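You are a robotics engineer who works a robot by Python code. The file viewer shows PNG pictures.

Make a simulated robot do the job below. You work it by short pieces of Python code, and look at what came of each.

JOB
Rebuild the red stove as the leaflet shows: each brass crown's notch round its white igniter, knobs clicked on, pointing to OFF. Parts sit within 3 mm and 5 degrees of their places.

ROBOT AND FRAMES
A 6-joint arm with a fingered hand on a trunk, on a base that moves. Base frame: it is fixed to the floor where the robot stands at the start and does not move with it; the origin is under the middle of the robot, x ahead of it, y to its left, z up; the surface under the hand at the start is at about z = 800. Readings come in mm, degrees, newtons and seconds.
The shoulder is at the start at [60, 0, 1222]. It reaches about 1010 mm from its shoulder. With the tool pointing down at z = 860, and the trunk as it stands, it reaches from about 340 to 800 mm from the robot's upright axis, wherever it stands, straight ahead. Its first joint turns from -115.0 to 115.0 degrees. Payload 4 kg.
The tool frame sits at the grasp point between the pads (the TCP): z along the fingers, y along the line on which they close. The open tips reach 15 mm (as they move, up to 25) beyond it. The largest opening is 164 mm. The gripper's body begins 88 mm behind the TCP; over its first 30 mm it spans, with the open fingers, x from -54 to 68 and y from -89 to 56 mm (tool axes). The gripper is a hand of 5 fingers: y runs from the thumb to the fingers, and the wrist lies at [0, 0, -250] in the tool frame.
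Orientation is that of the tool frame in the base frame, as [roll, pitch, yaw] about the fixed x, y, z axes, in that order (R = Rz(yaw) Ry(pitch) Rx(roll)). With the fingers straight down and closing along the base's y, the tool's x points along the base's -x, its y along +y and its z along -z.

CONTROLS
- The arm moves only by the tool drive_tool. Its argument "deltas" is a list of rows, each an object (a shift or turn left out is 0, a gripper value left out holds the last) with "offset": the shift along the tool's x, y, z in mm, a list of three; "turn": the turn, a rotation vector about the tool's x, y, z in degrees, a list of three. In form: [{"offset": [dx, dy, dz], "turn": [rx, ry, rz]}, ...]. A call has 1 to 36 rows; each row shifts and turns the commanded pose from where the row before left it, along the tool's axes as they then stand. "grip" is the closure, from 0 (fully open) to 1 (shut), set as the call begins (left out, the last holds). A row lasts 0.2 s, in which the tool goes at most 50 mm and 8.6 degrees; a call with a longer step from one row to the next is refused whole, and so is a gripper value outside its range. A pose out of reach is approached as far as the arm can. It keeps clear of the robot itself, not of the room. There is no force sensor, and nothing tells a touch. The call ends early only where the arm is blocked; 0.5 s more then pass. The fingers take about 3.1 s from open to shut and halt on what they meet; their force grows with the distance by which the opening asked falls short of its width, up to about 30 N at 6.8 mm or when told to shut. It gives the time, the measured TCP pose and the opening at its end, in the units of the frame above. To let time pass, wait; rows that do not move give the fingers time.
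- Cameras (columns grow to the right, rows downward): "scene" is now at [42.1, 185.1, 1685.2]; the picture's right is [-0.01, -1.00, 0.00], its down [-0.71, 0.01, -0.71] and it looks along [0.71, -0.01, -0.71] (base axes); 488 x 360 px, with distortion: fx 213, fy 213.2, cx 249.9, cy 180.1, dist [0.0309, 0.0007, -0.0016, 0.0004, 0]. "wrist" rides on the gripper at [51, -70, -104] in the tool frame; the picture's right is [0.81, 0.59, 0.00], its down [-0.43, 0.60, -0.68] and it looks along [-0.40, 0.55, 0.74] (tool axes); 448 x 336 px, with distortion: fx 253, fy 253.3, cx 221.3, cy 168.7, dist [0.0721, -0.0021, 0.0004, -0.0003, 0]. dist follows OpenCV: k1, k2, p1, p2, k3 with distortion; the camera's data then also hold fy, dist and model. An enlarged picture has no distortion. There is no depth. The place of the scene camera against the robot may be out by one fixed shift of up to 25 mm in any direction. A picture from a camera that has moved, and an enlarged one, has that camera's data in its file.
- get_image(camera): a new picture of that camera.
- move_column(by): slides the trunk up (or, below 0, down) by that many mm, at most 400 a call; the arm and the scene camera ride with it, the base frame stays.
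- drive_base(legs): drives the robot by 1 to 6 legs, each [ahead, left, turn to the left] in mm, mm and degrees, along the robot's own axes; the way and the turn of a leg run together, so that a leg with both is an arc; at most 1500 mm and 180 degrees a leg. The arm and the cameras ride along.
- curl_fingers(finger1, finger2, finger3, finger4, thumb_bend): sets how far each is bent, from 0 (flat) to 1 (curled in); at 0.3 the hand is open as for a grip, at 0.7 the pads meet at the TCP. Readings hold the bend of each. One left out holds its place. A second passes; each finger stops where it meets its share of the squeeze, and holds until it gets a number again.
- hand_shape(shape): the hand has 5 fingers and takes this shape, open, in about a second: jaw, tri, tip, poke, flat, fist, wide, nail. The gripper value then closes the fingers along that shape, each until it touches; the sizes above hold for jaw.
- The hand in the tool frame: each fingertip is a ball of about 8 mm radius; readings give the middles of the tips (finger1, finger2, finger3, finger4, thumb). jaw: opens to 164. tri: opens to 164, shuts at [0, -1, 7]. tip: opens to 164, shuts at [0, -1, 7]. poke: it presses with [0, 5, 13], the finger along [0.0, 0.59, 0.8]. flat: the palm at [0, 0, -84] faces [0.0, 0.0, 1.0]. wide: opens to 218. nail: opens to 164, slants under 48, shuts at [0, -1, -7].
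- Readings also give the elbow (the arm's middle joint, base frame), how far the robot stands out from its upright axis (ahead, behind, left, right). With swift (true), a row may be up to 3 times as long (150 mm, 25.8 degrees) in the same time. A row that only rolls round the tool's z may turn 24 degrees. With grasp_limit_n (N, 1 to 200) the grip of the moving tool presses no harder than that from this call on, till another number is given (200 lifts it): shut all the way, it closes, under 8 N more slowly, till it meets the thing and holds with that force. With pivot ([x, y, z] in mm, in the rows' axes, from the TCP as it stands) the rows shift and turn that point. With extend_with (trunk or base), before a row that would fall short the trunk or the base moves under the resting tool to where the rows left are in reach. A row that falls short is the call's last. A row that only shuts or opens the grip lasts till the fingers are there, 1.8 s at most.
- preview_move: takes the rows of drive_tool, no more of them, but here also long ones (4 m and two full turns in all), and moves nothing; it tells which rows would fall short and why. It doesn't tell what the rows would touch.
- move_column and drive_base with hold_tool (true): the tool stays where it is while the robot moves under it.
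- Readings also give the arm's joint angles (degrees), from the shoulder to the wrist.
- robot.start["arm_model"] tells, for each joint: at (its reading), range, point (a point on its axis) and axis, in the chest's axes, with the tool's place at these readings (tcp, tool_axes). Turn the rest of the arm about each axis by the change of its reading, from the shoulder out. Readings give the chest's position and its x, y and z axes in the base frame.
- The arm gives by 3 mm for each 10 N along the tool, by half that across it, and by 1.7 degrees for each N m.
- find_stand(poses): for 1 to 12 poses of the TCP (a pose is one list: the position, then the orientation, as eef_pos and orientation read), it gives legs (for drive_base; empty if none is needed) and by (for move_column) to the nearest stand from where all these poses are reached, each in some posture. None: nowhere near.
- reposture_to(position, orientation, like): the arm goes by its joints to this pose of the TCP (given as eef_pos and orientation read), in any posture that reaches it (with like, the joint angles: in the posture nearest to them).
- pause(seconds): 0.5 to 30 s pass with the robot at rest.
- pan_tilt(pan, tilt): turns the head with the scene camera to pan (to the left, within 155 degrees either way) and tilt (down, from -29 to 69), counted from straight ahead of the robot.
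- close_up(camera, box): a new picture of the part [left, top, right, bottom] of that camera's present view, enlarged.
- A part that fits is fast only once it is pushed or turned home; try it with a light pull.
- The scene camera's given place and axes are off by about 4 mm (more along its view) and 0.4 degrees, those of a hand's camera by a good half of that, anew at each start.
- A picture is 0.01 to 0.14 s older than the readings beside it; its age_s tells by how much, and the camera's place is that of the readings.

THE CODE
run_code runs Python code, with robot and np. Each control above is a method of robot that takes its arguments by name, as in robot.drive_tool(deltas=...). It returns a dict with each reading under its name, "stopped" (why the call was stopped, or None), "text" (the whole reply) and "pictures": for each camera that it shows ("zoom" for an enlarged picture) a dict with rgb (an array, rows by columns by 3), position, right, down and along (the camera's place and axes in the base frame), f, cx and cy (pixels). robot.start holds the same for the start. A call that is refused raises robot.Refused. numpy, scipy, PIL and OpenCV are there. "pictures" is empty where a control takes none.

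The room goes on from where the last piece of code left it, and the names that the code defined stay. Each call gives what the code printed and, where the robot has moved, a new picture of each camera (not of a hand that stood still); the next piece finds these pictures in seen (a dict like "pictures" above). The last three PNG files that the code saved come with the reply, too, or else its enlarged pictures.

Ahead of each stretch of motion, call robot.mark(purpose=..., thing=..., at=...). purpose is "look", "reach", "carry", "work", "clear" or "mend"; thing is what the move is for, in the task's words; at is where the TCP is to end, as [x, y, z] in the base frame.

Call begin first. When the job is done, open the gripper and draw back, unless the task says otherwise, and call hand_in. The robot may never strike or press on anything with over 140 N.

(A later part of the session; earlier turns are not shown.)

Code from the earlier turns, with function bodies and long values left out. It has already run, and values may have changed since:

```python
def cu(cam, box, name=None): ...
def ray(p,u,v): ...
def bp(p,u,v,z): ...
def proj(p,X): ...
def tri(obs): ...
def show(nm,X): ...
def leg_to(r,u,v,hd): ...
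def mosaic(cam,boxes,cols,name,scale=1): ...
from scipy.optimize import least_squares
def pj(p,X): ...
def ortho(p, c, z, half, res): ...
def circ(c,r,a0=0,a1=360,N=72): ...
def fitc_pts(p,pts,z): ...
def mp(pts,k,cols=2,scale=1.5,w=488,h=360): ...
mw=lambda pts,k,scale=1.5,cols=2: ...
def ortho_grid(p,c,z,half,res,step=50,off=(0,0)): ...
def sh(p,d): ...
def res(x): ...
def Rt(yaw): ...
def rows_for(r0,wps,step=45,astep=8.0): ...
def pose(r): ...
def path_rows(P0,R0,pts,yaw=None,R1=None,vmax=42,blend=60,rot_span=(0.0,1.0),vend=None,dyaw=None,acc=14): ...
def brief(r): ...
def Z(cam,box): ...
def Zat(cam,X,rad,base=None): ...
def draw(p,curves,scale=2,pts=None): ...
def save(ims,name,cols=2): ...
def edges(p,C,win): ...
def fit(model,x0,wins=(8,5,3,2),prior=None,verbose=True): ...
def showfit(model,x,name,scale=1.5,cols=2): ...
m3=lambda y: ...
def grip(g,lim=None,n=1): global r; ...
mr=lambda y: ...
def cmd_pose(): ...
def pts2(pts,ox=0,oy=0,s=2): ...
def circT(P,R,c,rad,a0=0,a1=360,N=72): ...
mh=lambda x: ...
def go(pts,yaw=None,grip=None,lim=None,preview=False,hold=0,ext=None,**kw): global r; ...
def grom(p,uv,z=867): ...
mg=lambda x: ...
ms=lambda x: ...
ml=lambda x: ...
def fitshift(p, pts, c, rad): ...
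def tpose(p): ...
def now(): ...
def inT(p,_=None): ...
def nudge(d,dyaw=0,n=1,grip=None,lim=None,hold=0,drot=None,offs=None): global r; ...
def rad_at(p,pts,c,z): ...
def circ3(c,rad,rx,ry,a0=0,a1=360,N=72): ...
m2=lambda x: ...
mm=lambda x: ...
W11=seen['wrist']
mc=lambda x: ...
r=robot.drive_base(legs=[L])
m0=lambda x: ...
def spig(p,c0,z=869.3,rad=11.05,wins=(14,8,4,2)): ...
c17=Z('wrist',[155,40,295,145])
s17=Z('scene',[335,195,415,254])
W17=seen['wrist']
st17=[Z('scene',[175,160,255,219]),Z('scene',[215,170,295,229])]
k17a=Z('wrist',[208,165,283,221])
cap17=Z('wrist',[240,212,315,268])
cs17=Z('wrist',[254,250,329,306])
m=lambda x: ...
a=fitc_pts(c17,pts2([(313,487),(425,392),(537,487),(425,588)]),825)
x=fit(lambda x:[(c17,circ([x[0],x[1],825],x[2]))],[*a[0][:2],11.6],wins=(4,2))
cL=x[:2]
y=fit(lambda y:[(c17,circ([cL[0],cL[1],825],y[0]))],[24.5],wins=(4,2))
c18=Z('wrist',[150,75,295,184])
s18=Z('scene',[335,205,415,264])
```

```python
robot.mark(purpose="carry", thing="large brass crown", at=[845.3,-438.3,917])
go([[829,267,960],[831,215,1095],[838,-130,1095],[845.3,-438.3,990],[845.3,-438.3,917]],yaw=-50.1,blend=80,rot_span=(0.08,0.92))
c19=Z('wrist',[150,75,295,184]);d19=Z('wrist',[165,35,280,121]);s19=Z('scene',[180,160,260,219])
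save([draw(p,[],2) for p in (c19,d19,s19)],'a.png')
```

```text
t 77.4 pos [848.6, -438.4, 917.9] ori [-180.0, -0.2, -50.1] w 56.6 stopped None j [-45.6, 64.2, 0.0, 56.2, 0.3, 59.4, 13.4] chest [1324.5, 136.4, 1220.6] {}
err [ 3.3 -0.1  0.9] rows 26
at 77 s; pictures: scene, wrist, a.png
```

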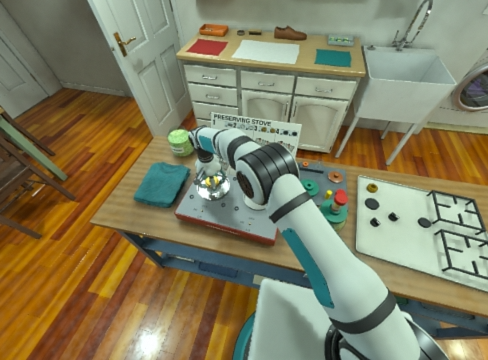

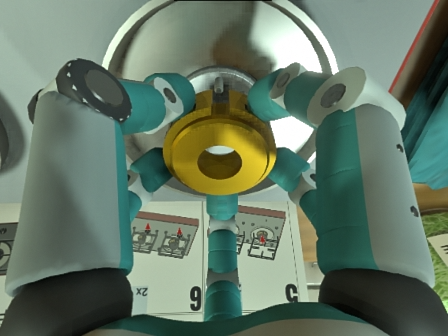

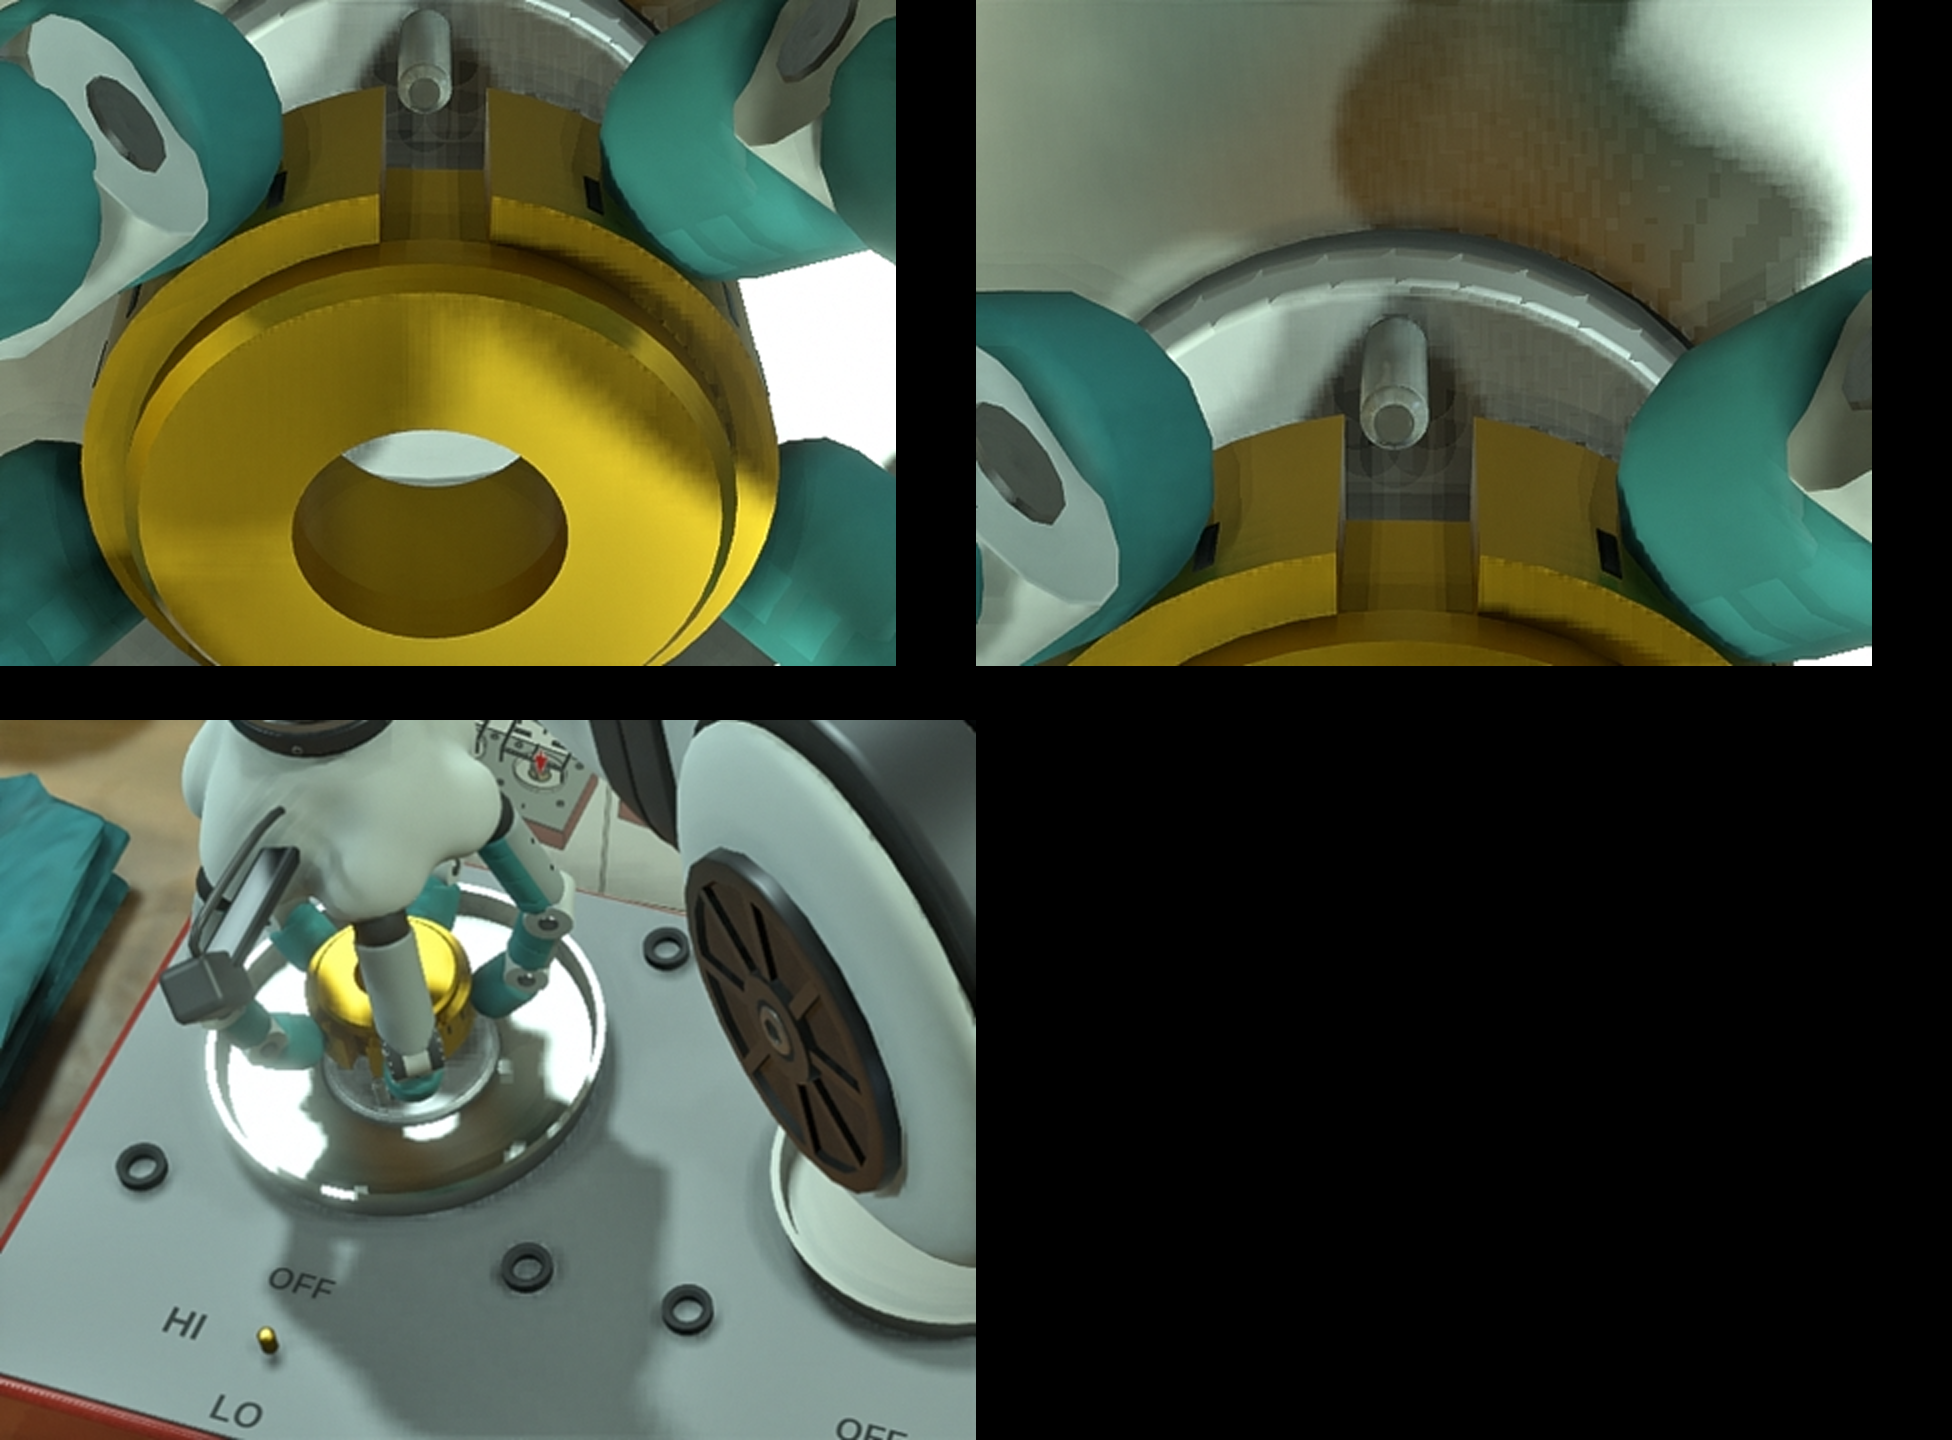

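```python
def fitc_r(p,pts,z,rad,c0):
    P=np.array([bp(p,u,v,z) for u,v in pts])[:,:2]
    s=least_squares(lambda c:np.linalg.norm(P-c,axis=1)-rad,c0);return s.x,np.round(s.fun,2)
def crown(p,rtop,x0=None):
    P,R=tpose(p)
    if x0 is None: x0=P+R.apply([0,0,-4])
    x=fit(lambda x:[(p,circ(x[:3],11.63))],x0,wins=(25,14,8,4,2),verbose=False)
    m=lambda x:[(p,circ3(x[:3],11.63,x[3],x[4])),(p,circ3(x[:3],rtop,x[3],x[4]))]
    x=fit(m,[*x,0,0],wins=(3,2));return x,m
P,R=tpose(c19);print('tool',P,R.as_euler('xyz',degrees=True),'cmd',cmd_pose()[0])
x,m=crown(c19,24.42);cr=x
print('in tool',R.inv().apply(x[:3]-P))
for pt,dz in (((387,86),23),((485,88),23),((379,195),5),((491,196),5)):
    v=bp(c19,*pts2([pt])[0],x[2]-dz)[:2]-x[:2];print(np.linalg.norm(v),np.degrees(np.arctan2(v[1],v[0])))
print('base arc',fitc_r(d19,pts2([(1190,357),(1275,312),(1400,291),(1520,304),(1640,372)],976),869.3,30.52,[845,-438]))
ig=bp(d19,*pts2([(1394,344)],976)[0],869.3);it=bp(d19,*pts2([(1394,422)],976)[0],883);print('ign base',ig,'tip',it,'->centre',ig[:2]-26.2*np.array([np.cos(.0716),np.sin(.0716)]))
W19=seen['wrist']
mb=lambda y:[(W19,circ([y[0],y[1],877],74.3))]
y=fit(mb,[845,-438],wins=(4,3,2))
save([draw(c19,[c for p,c in m(x)]+[circ([x[0],x[1],x[2]-23],30),circ([y[0],y[1],869.3],30.52)]),draw(W19,[mb(y)[0][1]])],'a.png')
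```

```text
tool [ 846.63 -438.8   917.27] [179.85  -0.12 -49.98] cmd [ 844.69 -438.68  917.22]
fit [846.43, -438.33, 922.0, -0.2, 0.13] n 121 inl 120 med 0.03
in tool [-0.48 -0.14 -4.73]
29.837893239790894 10.537111339693526
29.820861079629825 -5.039559439880691
29.836840266153242 10.897103076181569
29.889073663093406 -5.048197087781785
base arc (array([ 841.69, -439.01]), array([-0.1 ,  0.04, -0.04,  0.24, -0.18]))
ign base [ 867.83 -436.31  869.3 ] tip [ 867.86 -436.38  883.  ] ->centre [ 841.7  -438.19]
fit [843.56, -437.74] n 33 inl 20 med 0.5
at 77 s; pictures: scene, wrist, a.png
```

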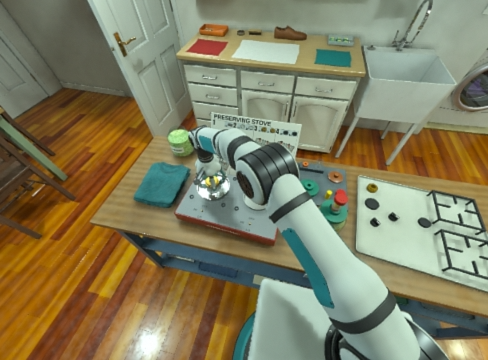

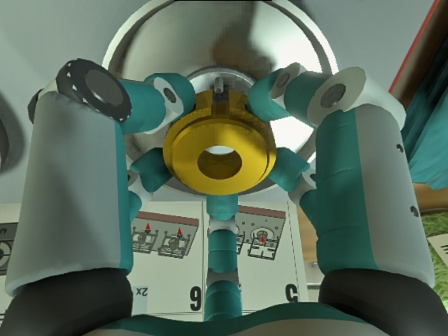

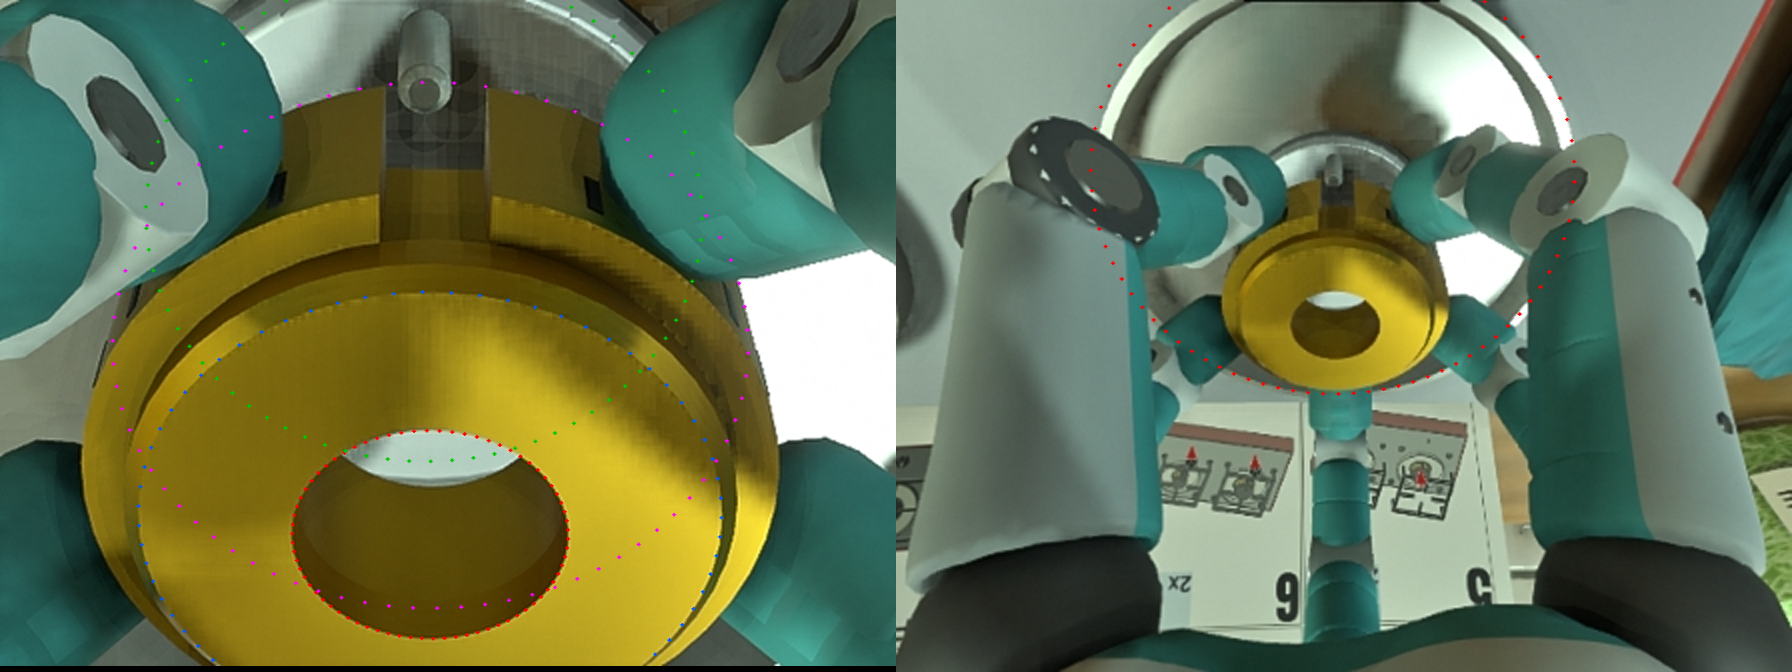

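```python
nudge(None,dyaw=1.25,offs=[[-3,0,-3],[-1.7,0,-5],[0,0,-4.5]])
c20=Z('wrist',[150,75,295,184]);d20=Z('wrist',[165,45,280,131])
P,R=tpose(c20);x,m=crown(c20,24.42);print('in tool',R.inv().apply(x[:3]-P))
save([draw(c20,[c for p,c in m(x)]),draw(d20,[])],'a.png')
```

```text
t 78.5 pos [841.3, -437.8, 905.3] ori [179.9, 0.0, -48.7] w 57.1 stopped None j [-45.1, 66.3, 0.0, 54.0, 0.0, 59.4, 11.9] chest [1325.0, 136.7, 1220.6] {}
settled [ 840.32 -439.01  906.13] [179.75   0.15 -48.76] moved [ -6.31  -0.2  -11.14] asked [ -4.7   0.  -12.5]
fit [840.43, -438.57, 911.1, -0.14, 0.3] n 122 inl 119 med 0.09
in tool [-0.27 -0.35 -4.97]
at 78 s; pictures: scene, wrist, a.png
```

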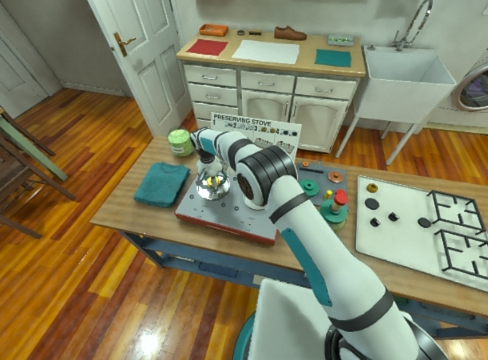

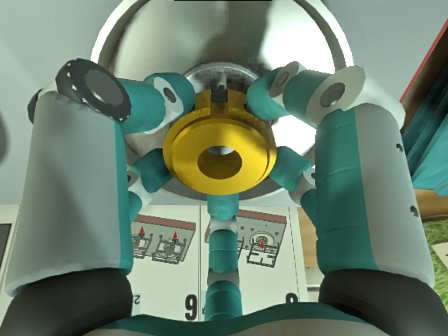

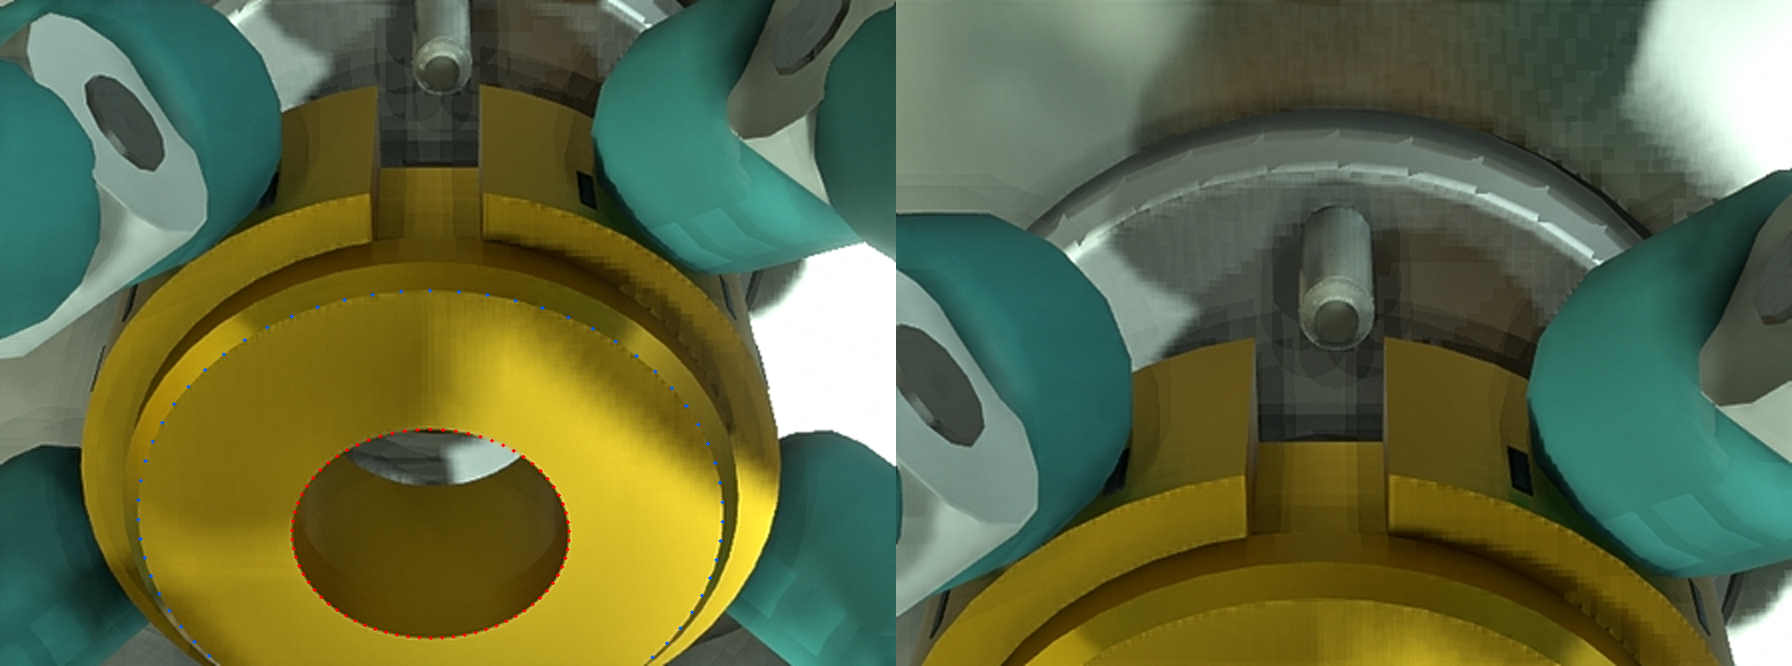

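```python
def notch(p,x,pts):
    out=[]
    for pt,dz in pts:
        v=bp(p,*pts2([pt])[0],x[2]-dz)[:2]-x[:2];out.append((round(float(np.linalg.norm(v)),2),round(float(np.degrees(np.arctan2(v[1],v[0]))),2)))
    return out,np.mean([o[1] for o in out])
print(x[:3],notch(c20,x,(((378,85),23),((480,84),23),((370,194),5),((483,193),5))))
print('base arc',fitc_r(d20,pts2([(1085,250),(1200,194),(1337,177),(1470,198),(1585,262)],896),869.3,30.52,[845,-438]))
ig=bp(d20,*pts2([(1336,235)],896)[0],869.3);it=bp(d20,*pts2([(1335,322)],896)[0],883);print('ign base',ig,'tip',it,'->centre',it[:2]-26.2*np.array([np.cos(.0716),np.sin(.0716)]))
print(r['fingertips'])
```

```text
[ 840.43 -438.57  911.1 ] ([(29.81, 13.38), (29.88, -2.76), (29.9, 13.47), (29.93, -2.52)], np.float64(5.392500000000001))
base arc (array([ 842.64, -438.74]), array([ 0.09, -0.01, -0.17,  0.06,  0.05]))
ign base [ 868.76 -436.99  869.3 ] tip [ 868.56 -436.94  883.  ] ->centre [ 842.43 -438.81]
[[32.9, -11.2, 6.0], [20.1, 27.0, 6.2], [-20.0, 26.9, 5.8], [-33.7, -11.2, 6.8], [-0.2, -36.8, 5.7]]
at 78 s; pictures: none, as the robot has not moved
```

```python
robot.mark(purpose="carry", thing="large brass crown", at=[843,-438.5,888])
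nudge(None,dyaw=-1.0,offs=[[1.9,-0.2,-1],[0,0,-2],[0,0,-3.5],[0,0,-3.5]])
c21=Z('wrist',[150,75,295,184]);d21=Z('wrist',[165,55,280,141])
P,R=tpose(c21);x,m=crown(c21,24.42);print('in tool',R.inv().apply(x[:3]-P))
save([draw(c21,[c for p,c in m(x)]),draw(d21,[])],'a.png')
```

```text
t 79.7 pos [843.1, -438.0, 894.6] ori [-179.7, -0.1, -49.8] w 57.4 stopped None j [-45.3, 67.5, 0.0, 53.4, 0.2, 59.3, 13.0] chest [1325.0, 136.6, 1220.6] {}
settled [ 841.73 -438.58  895.81] [-179.74    0.04  -49.79] moved [  1.42   0.43 -10.32] asked [  1.9  -0.2 -10. ]
fit [841.76, -438.33, 900.74, 0.44, 0.0] n 122 inl 120 med 0.2
in tool [-0.17 -0.21 -4.93]
at 80 s; pictures: scene, wrist, a.png
```

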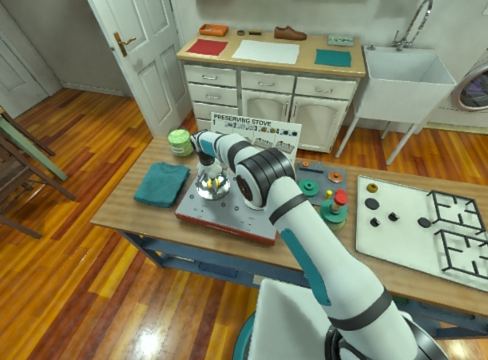

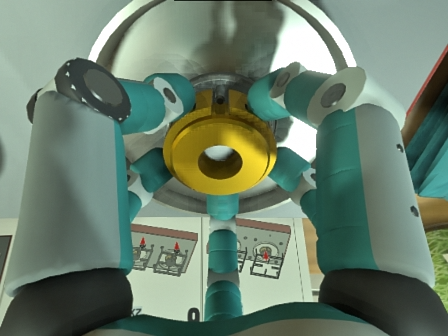

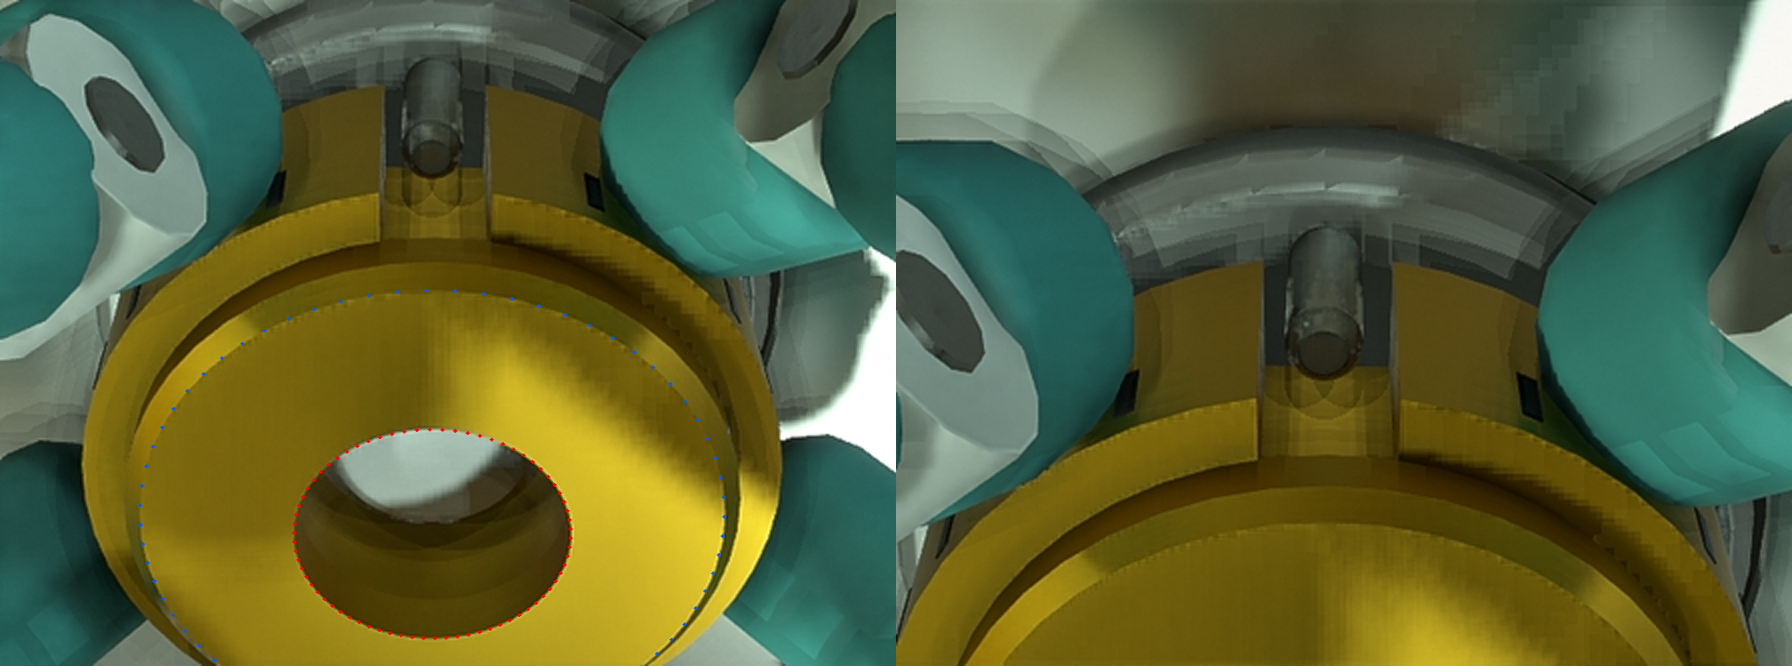

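```python
nudge(None,offs=[[0,0,-3.5],[0,0,-3.5],[0,0,-2.2]])
c22=Z('wrist',[150,75,295,184]);d22=Z('wrist',[165,60,280,146])
P,R=tpose(c22);x,m=crown(c22,24.42);print('in tool',R.inv().apply(x[:3]-P))
save([draw(c22,[c for p,c in m(x)]),draw(d22,[])],'a.png')
```

```text
t 80.5 pos [843.2, -438.2, 888.6] ori [-179.8, -0.1, -49.8] w 57.9 stopped None j [-45.3, 68.4, 0.0, 52.6, 0.2, 59.1, 13.1] chest [1327.1, 137.0, 1221.8] {}
settled [ 842.56 -439.73  888.93] [180.     0.04 -49.9 ] moved [ 0.83 -1.15 -6.88] asked [ 0.   0.  -9.2]
fit [842.87, -439.11, 894.18, 0.05, 0.19] n 121 inl 119 med 0.2
in tool [-0.27 -0.64 -5.25]
at 81 s; pictures: scene, wrist, a.png
```

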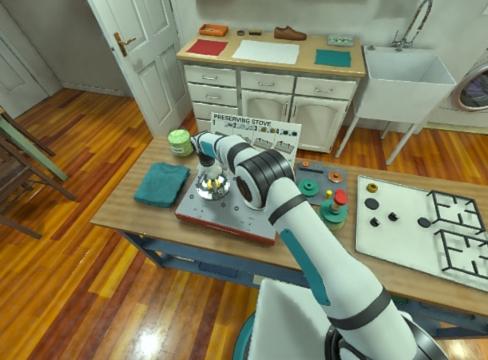

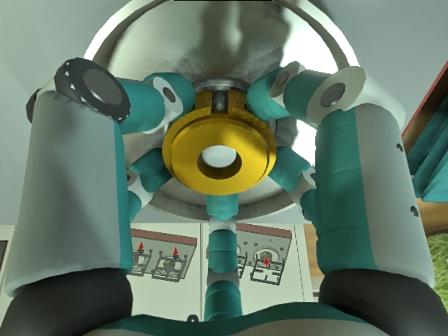

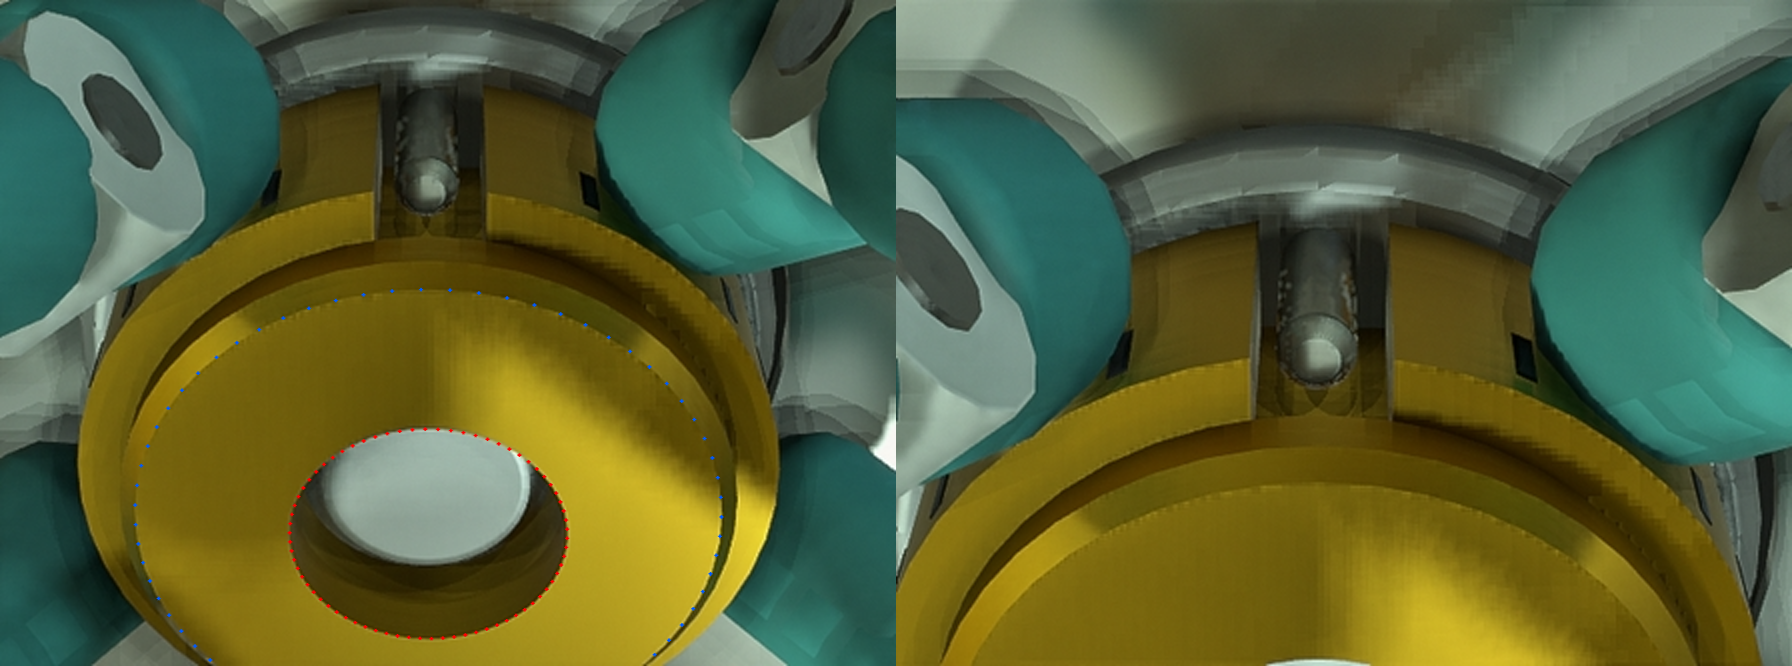

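```python
robot.mark(purpose="clear", thing="large brass crown", at=[843,-438,935])
nudge(None,offs=[[0,0,1.5],[0,0,0.5],[0,0,0],[0,0,6],[0,0,16],[0,0,22]],grip=0.53)
c23=Z('wrist',[150,45,295,154]);s23=Z('scene',[180,160,260,219])
x,m=crown(c23,24.42,x0=[842.6,-438.6,893])
save([draw(c23,[c for p,c in m(x)]+[circ([x[0],x[1],x[2]-23],30.52),circ([x[0],x[1],x[2]-23-2.4],32.7)]),draw(s23,[])],'a.png')
```

```text
t 82.2 pos [844.1, -438.5, 932.2] ori [-179.8, 0.0, -49.9] w 77.9 stopped None j [-45.4, 63.5, 0.0, 55.0, 0.1, 61.4, 13.1] chest [1324.0, 136.4, 1222.2] {}
settled [ 843.69 -439.22  933.02] [-179.99    0.04  -49.76] moved [ 1.13  0.51 44.09] asked [ 0.  0. 46.]
fit [843.26, -437.99, 894.23, 0.21, -0.01] n 144 inl 143 med 0.02
at 82 s; pictures: scene, wrist, a.png
```

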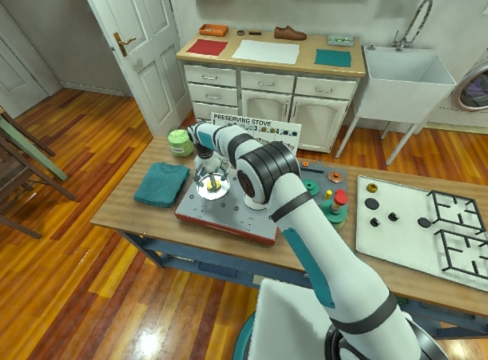

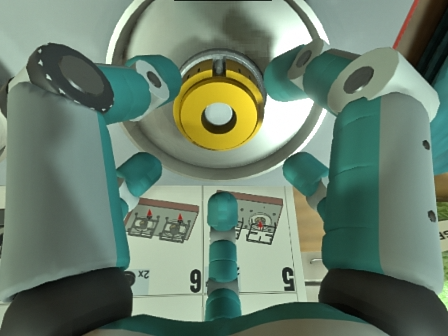

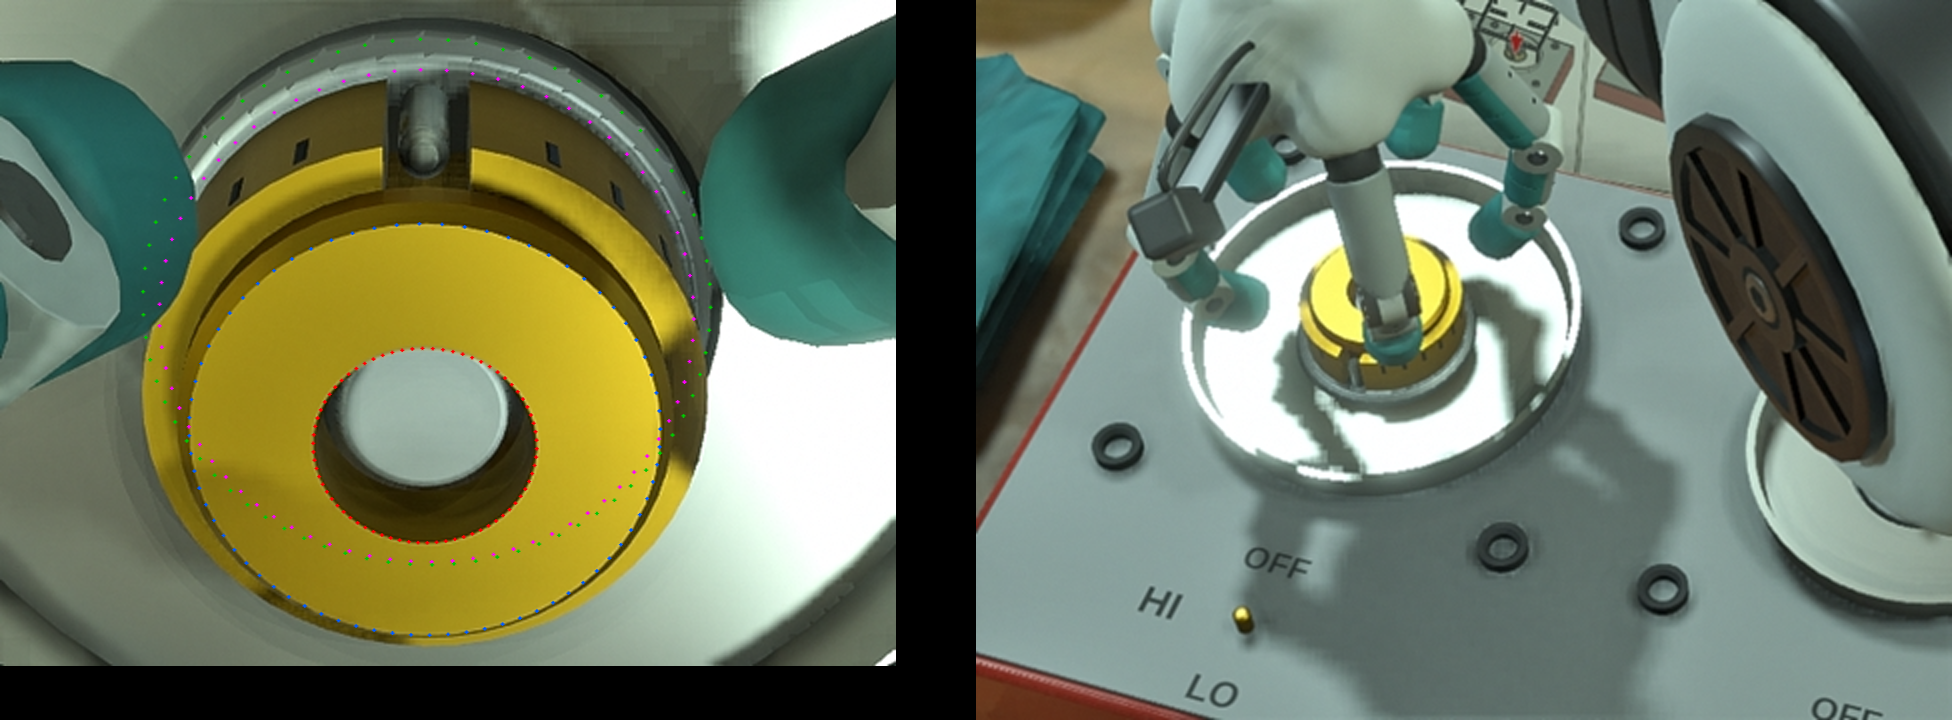

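```python
def fit2(p,c0,z,rad,a0=0,a1=360,wins=(14,8,4,2)):
    return fit(lambda x:[(p,circ([x[0],x[1],z],rad,a0,a1))],c0,wins=wins)
xs=fit2(cs17,[549,258],825,11.63,wins=(25,14,8,4,2))
for z in (808,810,812): print('capL',fitc_pts(cap17,pts2([(1119,1110),(1380,1251),(1728,1065),(1460,926)],976,720),z),fitc_pts(cap17,pts2([(1112,1005),(1250,884),(1460,843),(1640,884)],976,720),802)[0])
robot.mark(purpose="reach", thing="small brass crown", at=[551,258,866])
pts=[[825,-380,1010],[745,-110,1085],[600,190,1060],[551,258,940],[551,258,866]]
go(pts,yaw=-211.9,dyaw=-162,grip=0.615,blend=80,preview=True)
```

```text
fit [550.91, 257.97] n 72 inl 72 med 0.23
capL (array([634.9 , 261.04, 808.  ]), np.float64(30.16), 0.03) [639.58 260.58 802.  ]
capL (array([638.31, 260.78, 810.  ]), np.float64(29.8), 0.03) [639.58 260.58 802.  ]
capL (array([641.72, 260.51, 812.  ]), np.float64(29.43), 0.03) [639.58 260.58 802.  ]
25 every row is in reach
fingertips at the last pose, as now bent (base frame): [[506.0, 269.0, 860.0], [548.0, 304.0, 860.0], [593.0, 275.0, 860.0], [580.0, 222.0, 860.0], [527.0, 219.0, 860.0]]
at 82 s; pictures: scene, wrist
```

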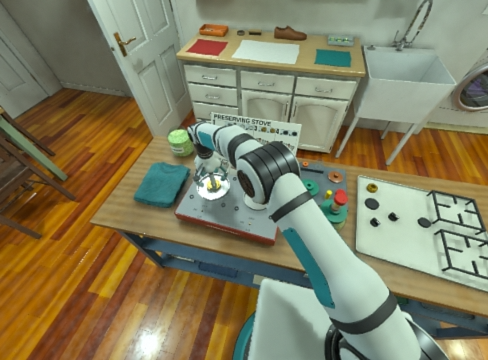

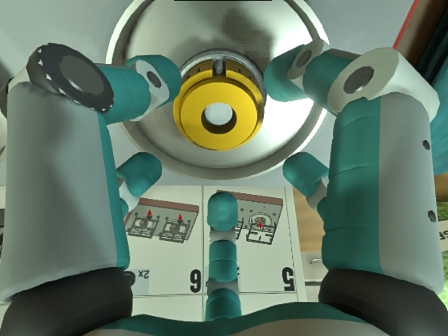

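```python
go(pts,yaw=-211.9,dyaw=-162,grip=0.615,blend=80)
c24=Z('wrist',[160,50,285,144]);s24=Z('scene',[335,160,415,219])
a=fit(lambda x:[(c24,circ([x[0],x[1],825],11.63))],[551,258],wins=(40,25,14,8,4,2));P,R=tpose(c24);print(P,a-P[:2],cmd_pose()[0])
x,m=crown(c24,17.49,x0=[*a,825])
save([draw(c24,[c for p,c in m(x)]),draw(s24,[])],'a.png')
```

```text
t 88.2 pos [551.8, 256.9, 866.7] ori [180.0, 0.2, 148.3] w 62.7 stopped None j [18.0, 74.7, 0.0, 43.9, 0.0, 61.5, 111.5] chest [1323.4, 139.5, 1221.7] {}
err [ 0.8 -1.1  0.7] rows 25
fit [553.83, 260.61] n 72 inl 72 med 0.46
[552.89 257.12 866.44] [0.94 3.49] [550.62 258.59 866.58]
fit [553.37, 260.41, 825.83, -0.05, 0.08] n 143 inl 143 med 0.16
at 88 s; pictures: scene, wrist, a.png
```

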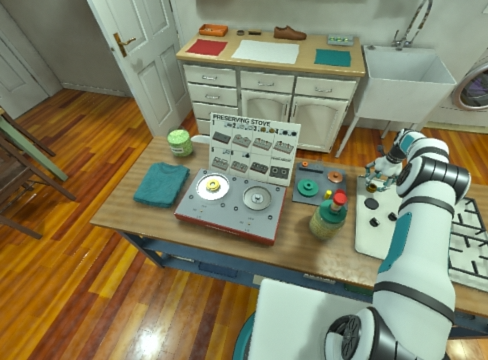

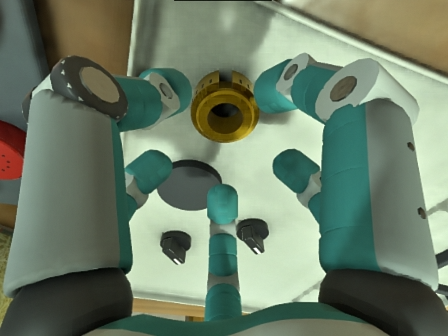

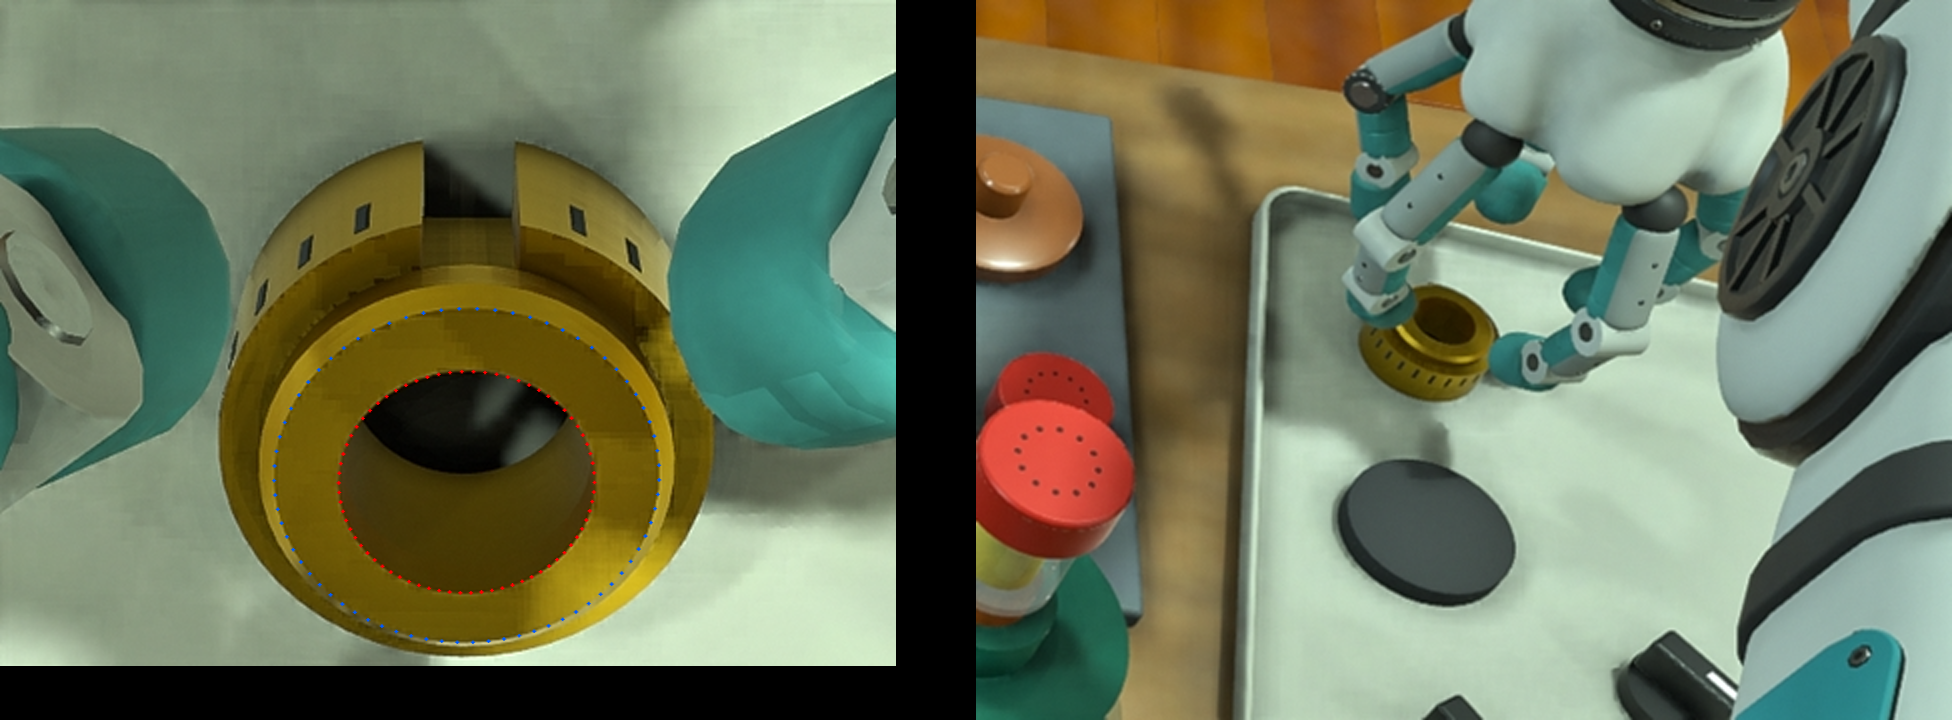

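```python
k24a=Z('wrist',[140,218,215,274]);k24b=Z('wrist',[218,208,293,264]);cap24=Z('wrist',[150,155,230,215])
print(notch(c24,x,(((423,141),23),((516,142),23),((421,225),5),((518,226),5))))
robot.mark(purpose="reach", thing="small brass crown", at=[552,261,821.5])
go([[551.8,261.2,845],[551.8,261.2,821.5]],yaw=-211.9,vmax=22,blend=15)
grip(1.0,lim=12)
c25=Z('wrist',[160,80,285,174]);P,R=tpose(c25)
x,m=crown(c25,17.49);print('in tool',R.inv().apply(x[:3]-P))
save([draw(c25,[c for p,c in m(x)])],'a.png')
```

```text
([(22.82, -147.68), (22.86, -169.26), (22.88, -147.57), (22.84, -168.28)], np.float64(-158.1975))
t 89.5 pos [552.6, 260.6, 821.6] ori [180.0, 0.2, 148.3] w 62.7 stopped None j [18.3, 81.1, 0.0, 38.4, 0.0, 60.6, 111.2] chest [1323.3, 139.6, 1221.7] {}
err [ 0.8 -0.6  0.1] rows 4
t 91.0 pos [552.3, 261.1, 822.0] ori [180.0, 0.2, 148.3] w 44.4 stopped None j [18.3, 81.1, 0.0, 38.3, 0.0, 60.7, 111.2] chest [1323.3, 139.6, 1221.6] {}
[[25.7, -9.5, 5.7], [16.0, 21.7, 6.4], [-16.9, 22.7, 6.7], [-29.0, -8.7, 6.5], [-0.7, -29.5, 6.0]]
fit [551.96, 261.13, 825.16, -0.09, -0.11] n 92 inl 90 med 0.22
in tool [-1.39  0.9  -3.38]
at 91 s; pictures: scene, wrist, a.png
```

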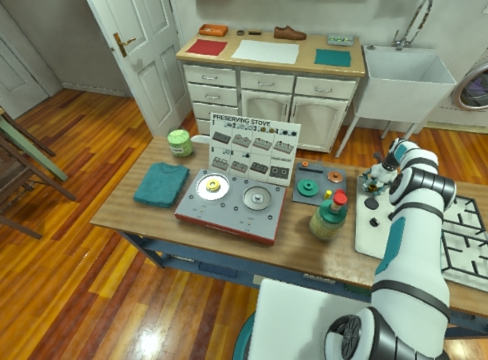

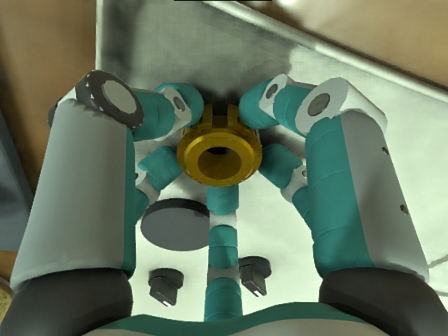

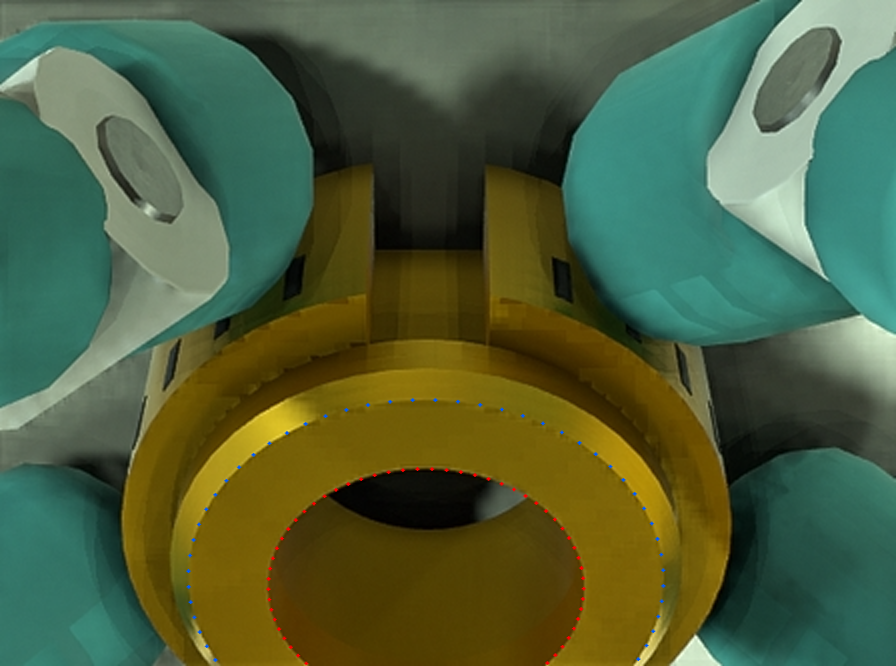

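```python
robot.mark(purpose="carry", thing="small brass crown", at=[829,-230,914])
go([[552,261,930],[620,170,1065],[770,-110,1065],[829,-230,985],[829,-230,914]],yaw=-49.6,dyaw=162.3,blend=80,rot_span=(0.06,0.95))
c26=Z('wrist',[160,95,285,189]);d26=Z('wrist',[172,50,272,125]);s26=Z('scene',[220,165,300,224])
P,R=tpose(c26);x,m=crown(c26,17.49);print(P,'in tool',R.inv().apply(x[:3]-P))
save([draw(c26,[c for p,c in m(x)]),draw(d26,[]),draw(s26,[])],'a.png')
```

```text
t 97.0 pos [828.7, -232.2, 914.8] ori [179.9, 0.0, -49.6] w 43.0 stopped None j [-31.6, 44.2, 0.0, 95.2, 0.1, 40.5, -0.9] chest [1325.5, 137.6, 1222.1] {}
err [-0.3 -2.2  0.8] rows 25
fit [825.91, -231.41, 918.81, -0.3, -0.13] n 140 inl 132 med 0.18
[ 827.34 -232.02  914.54] in tool [-1.4   0.71 -4.27]
at 97 s; pictures: scene, wrist, a.png
```

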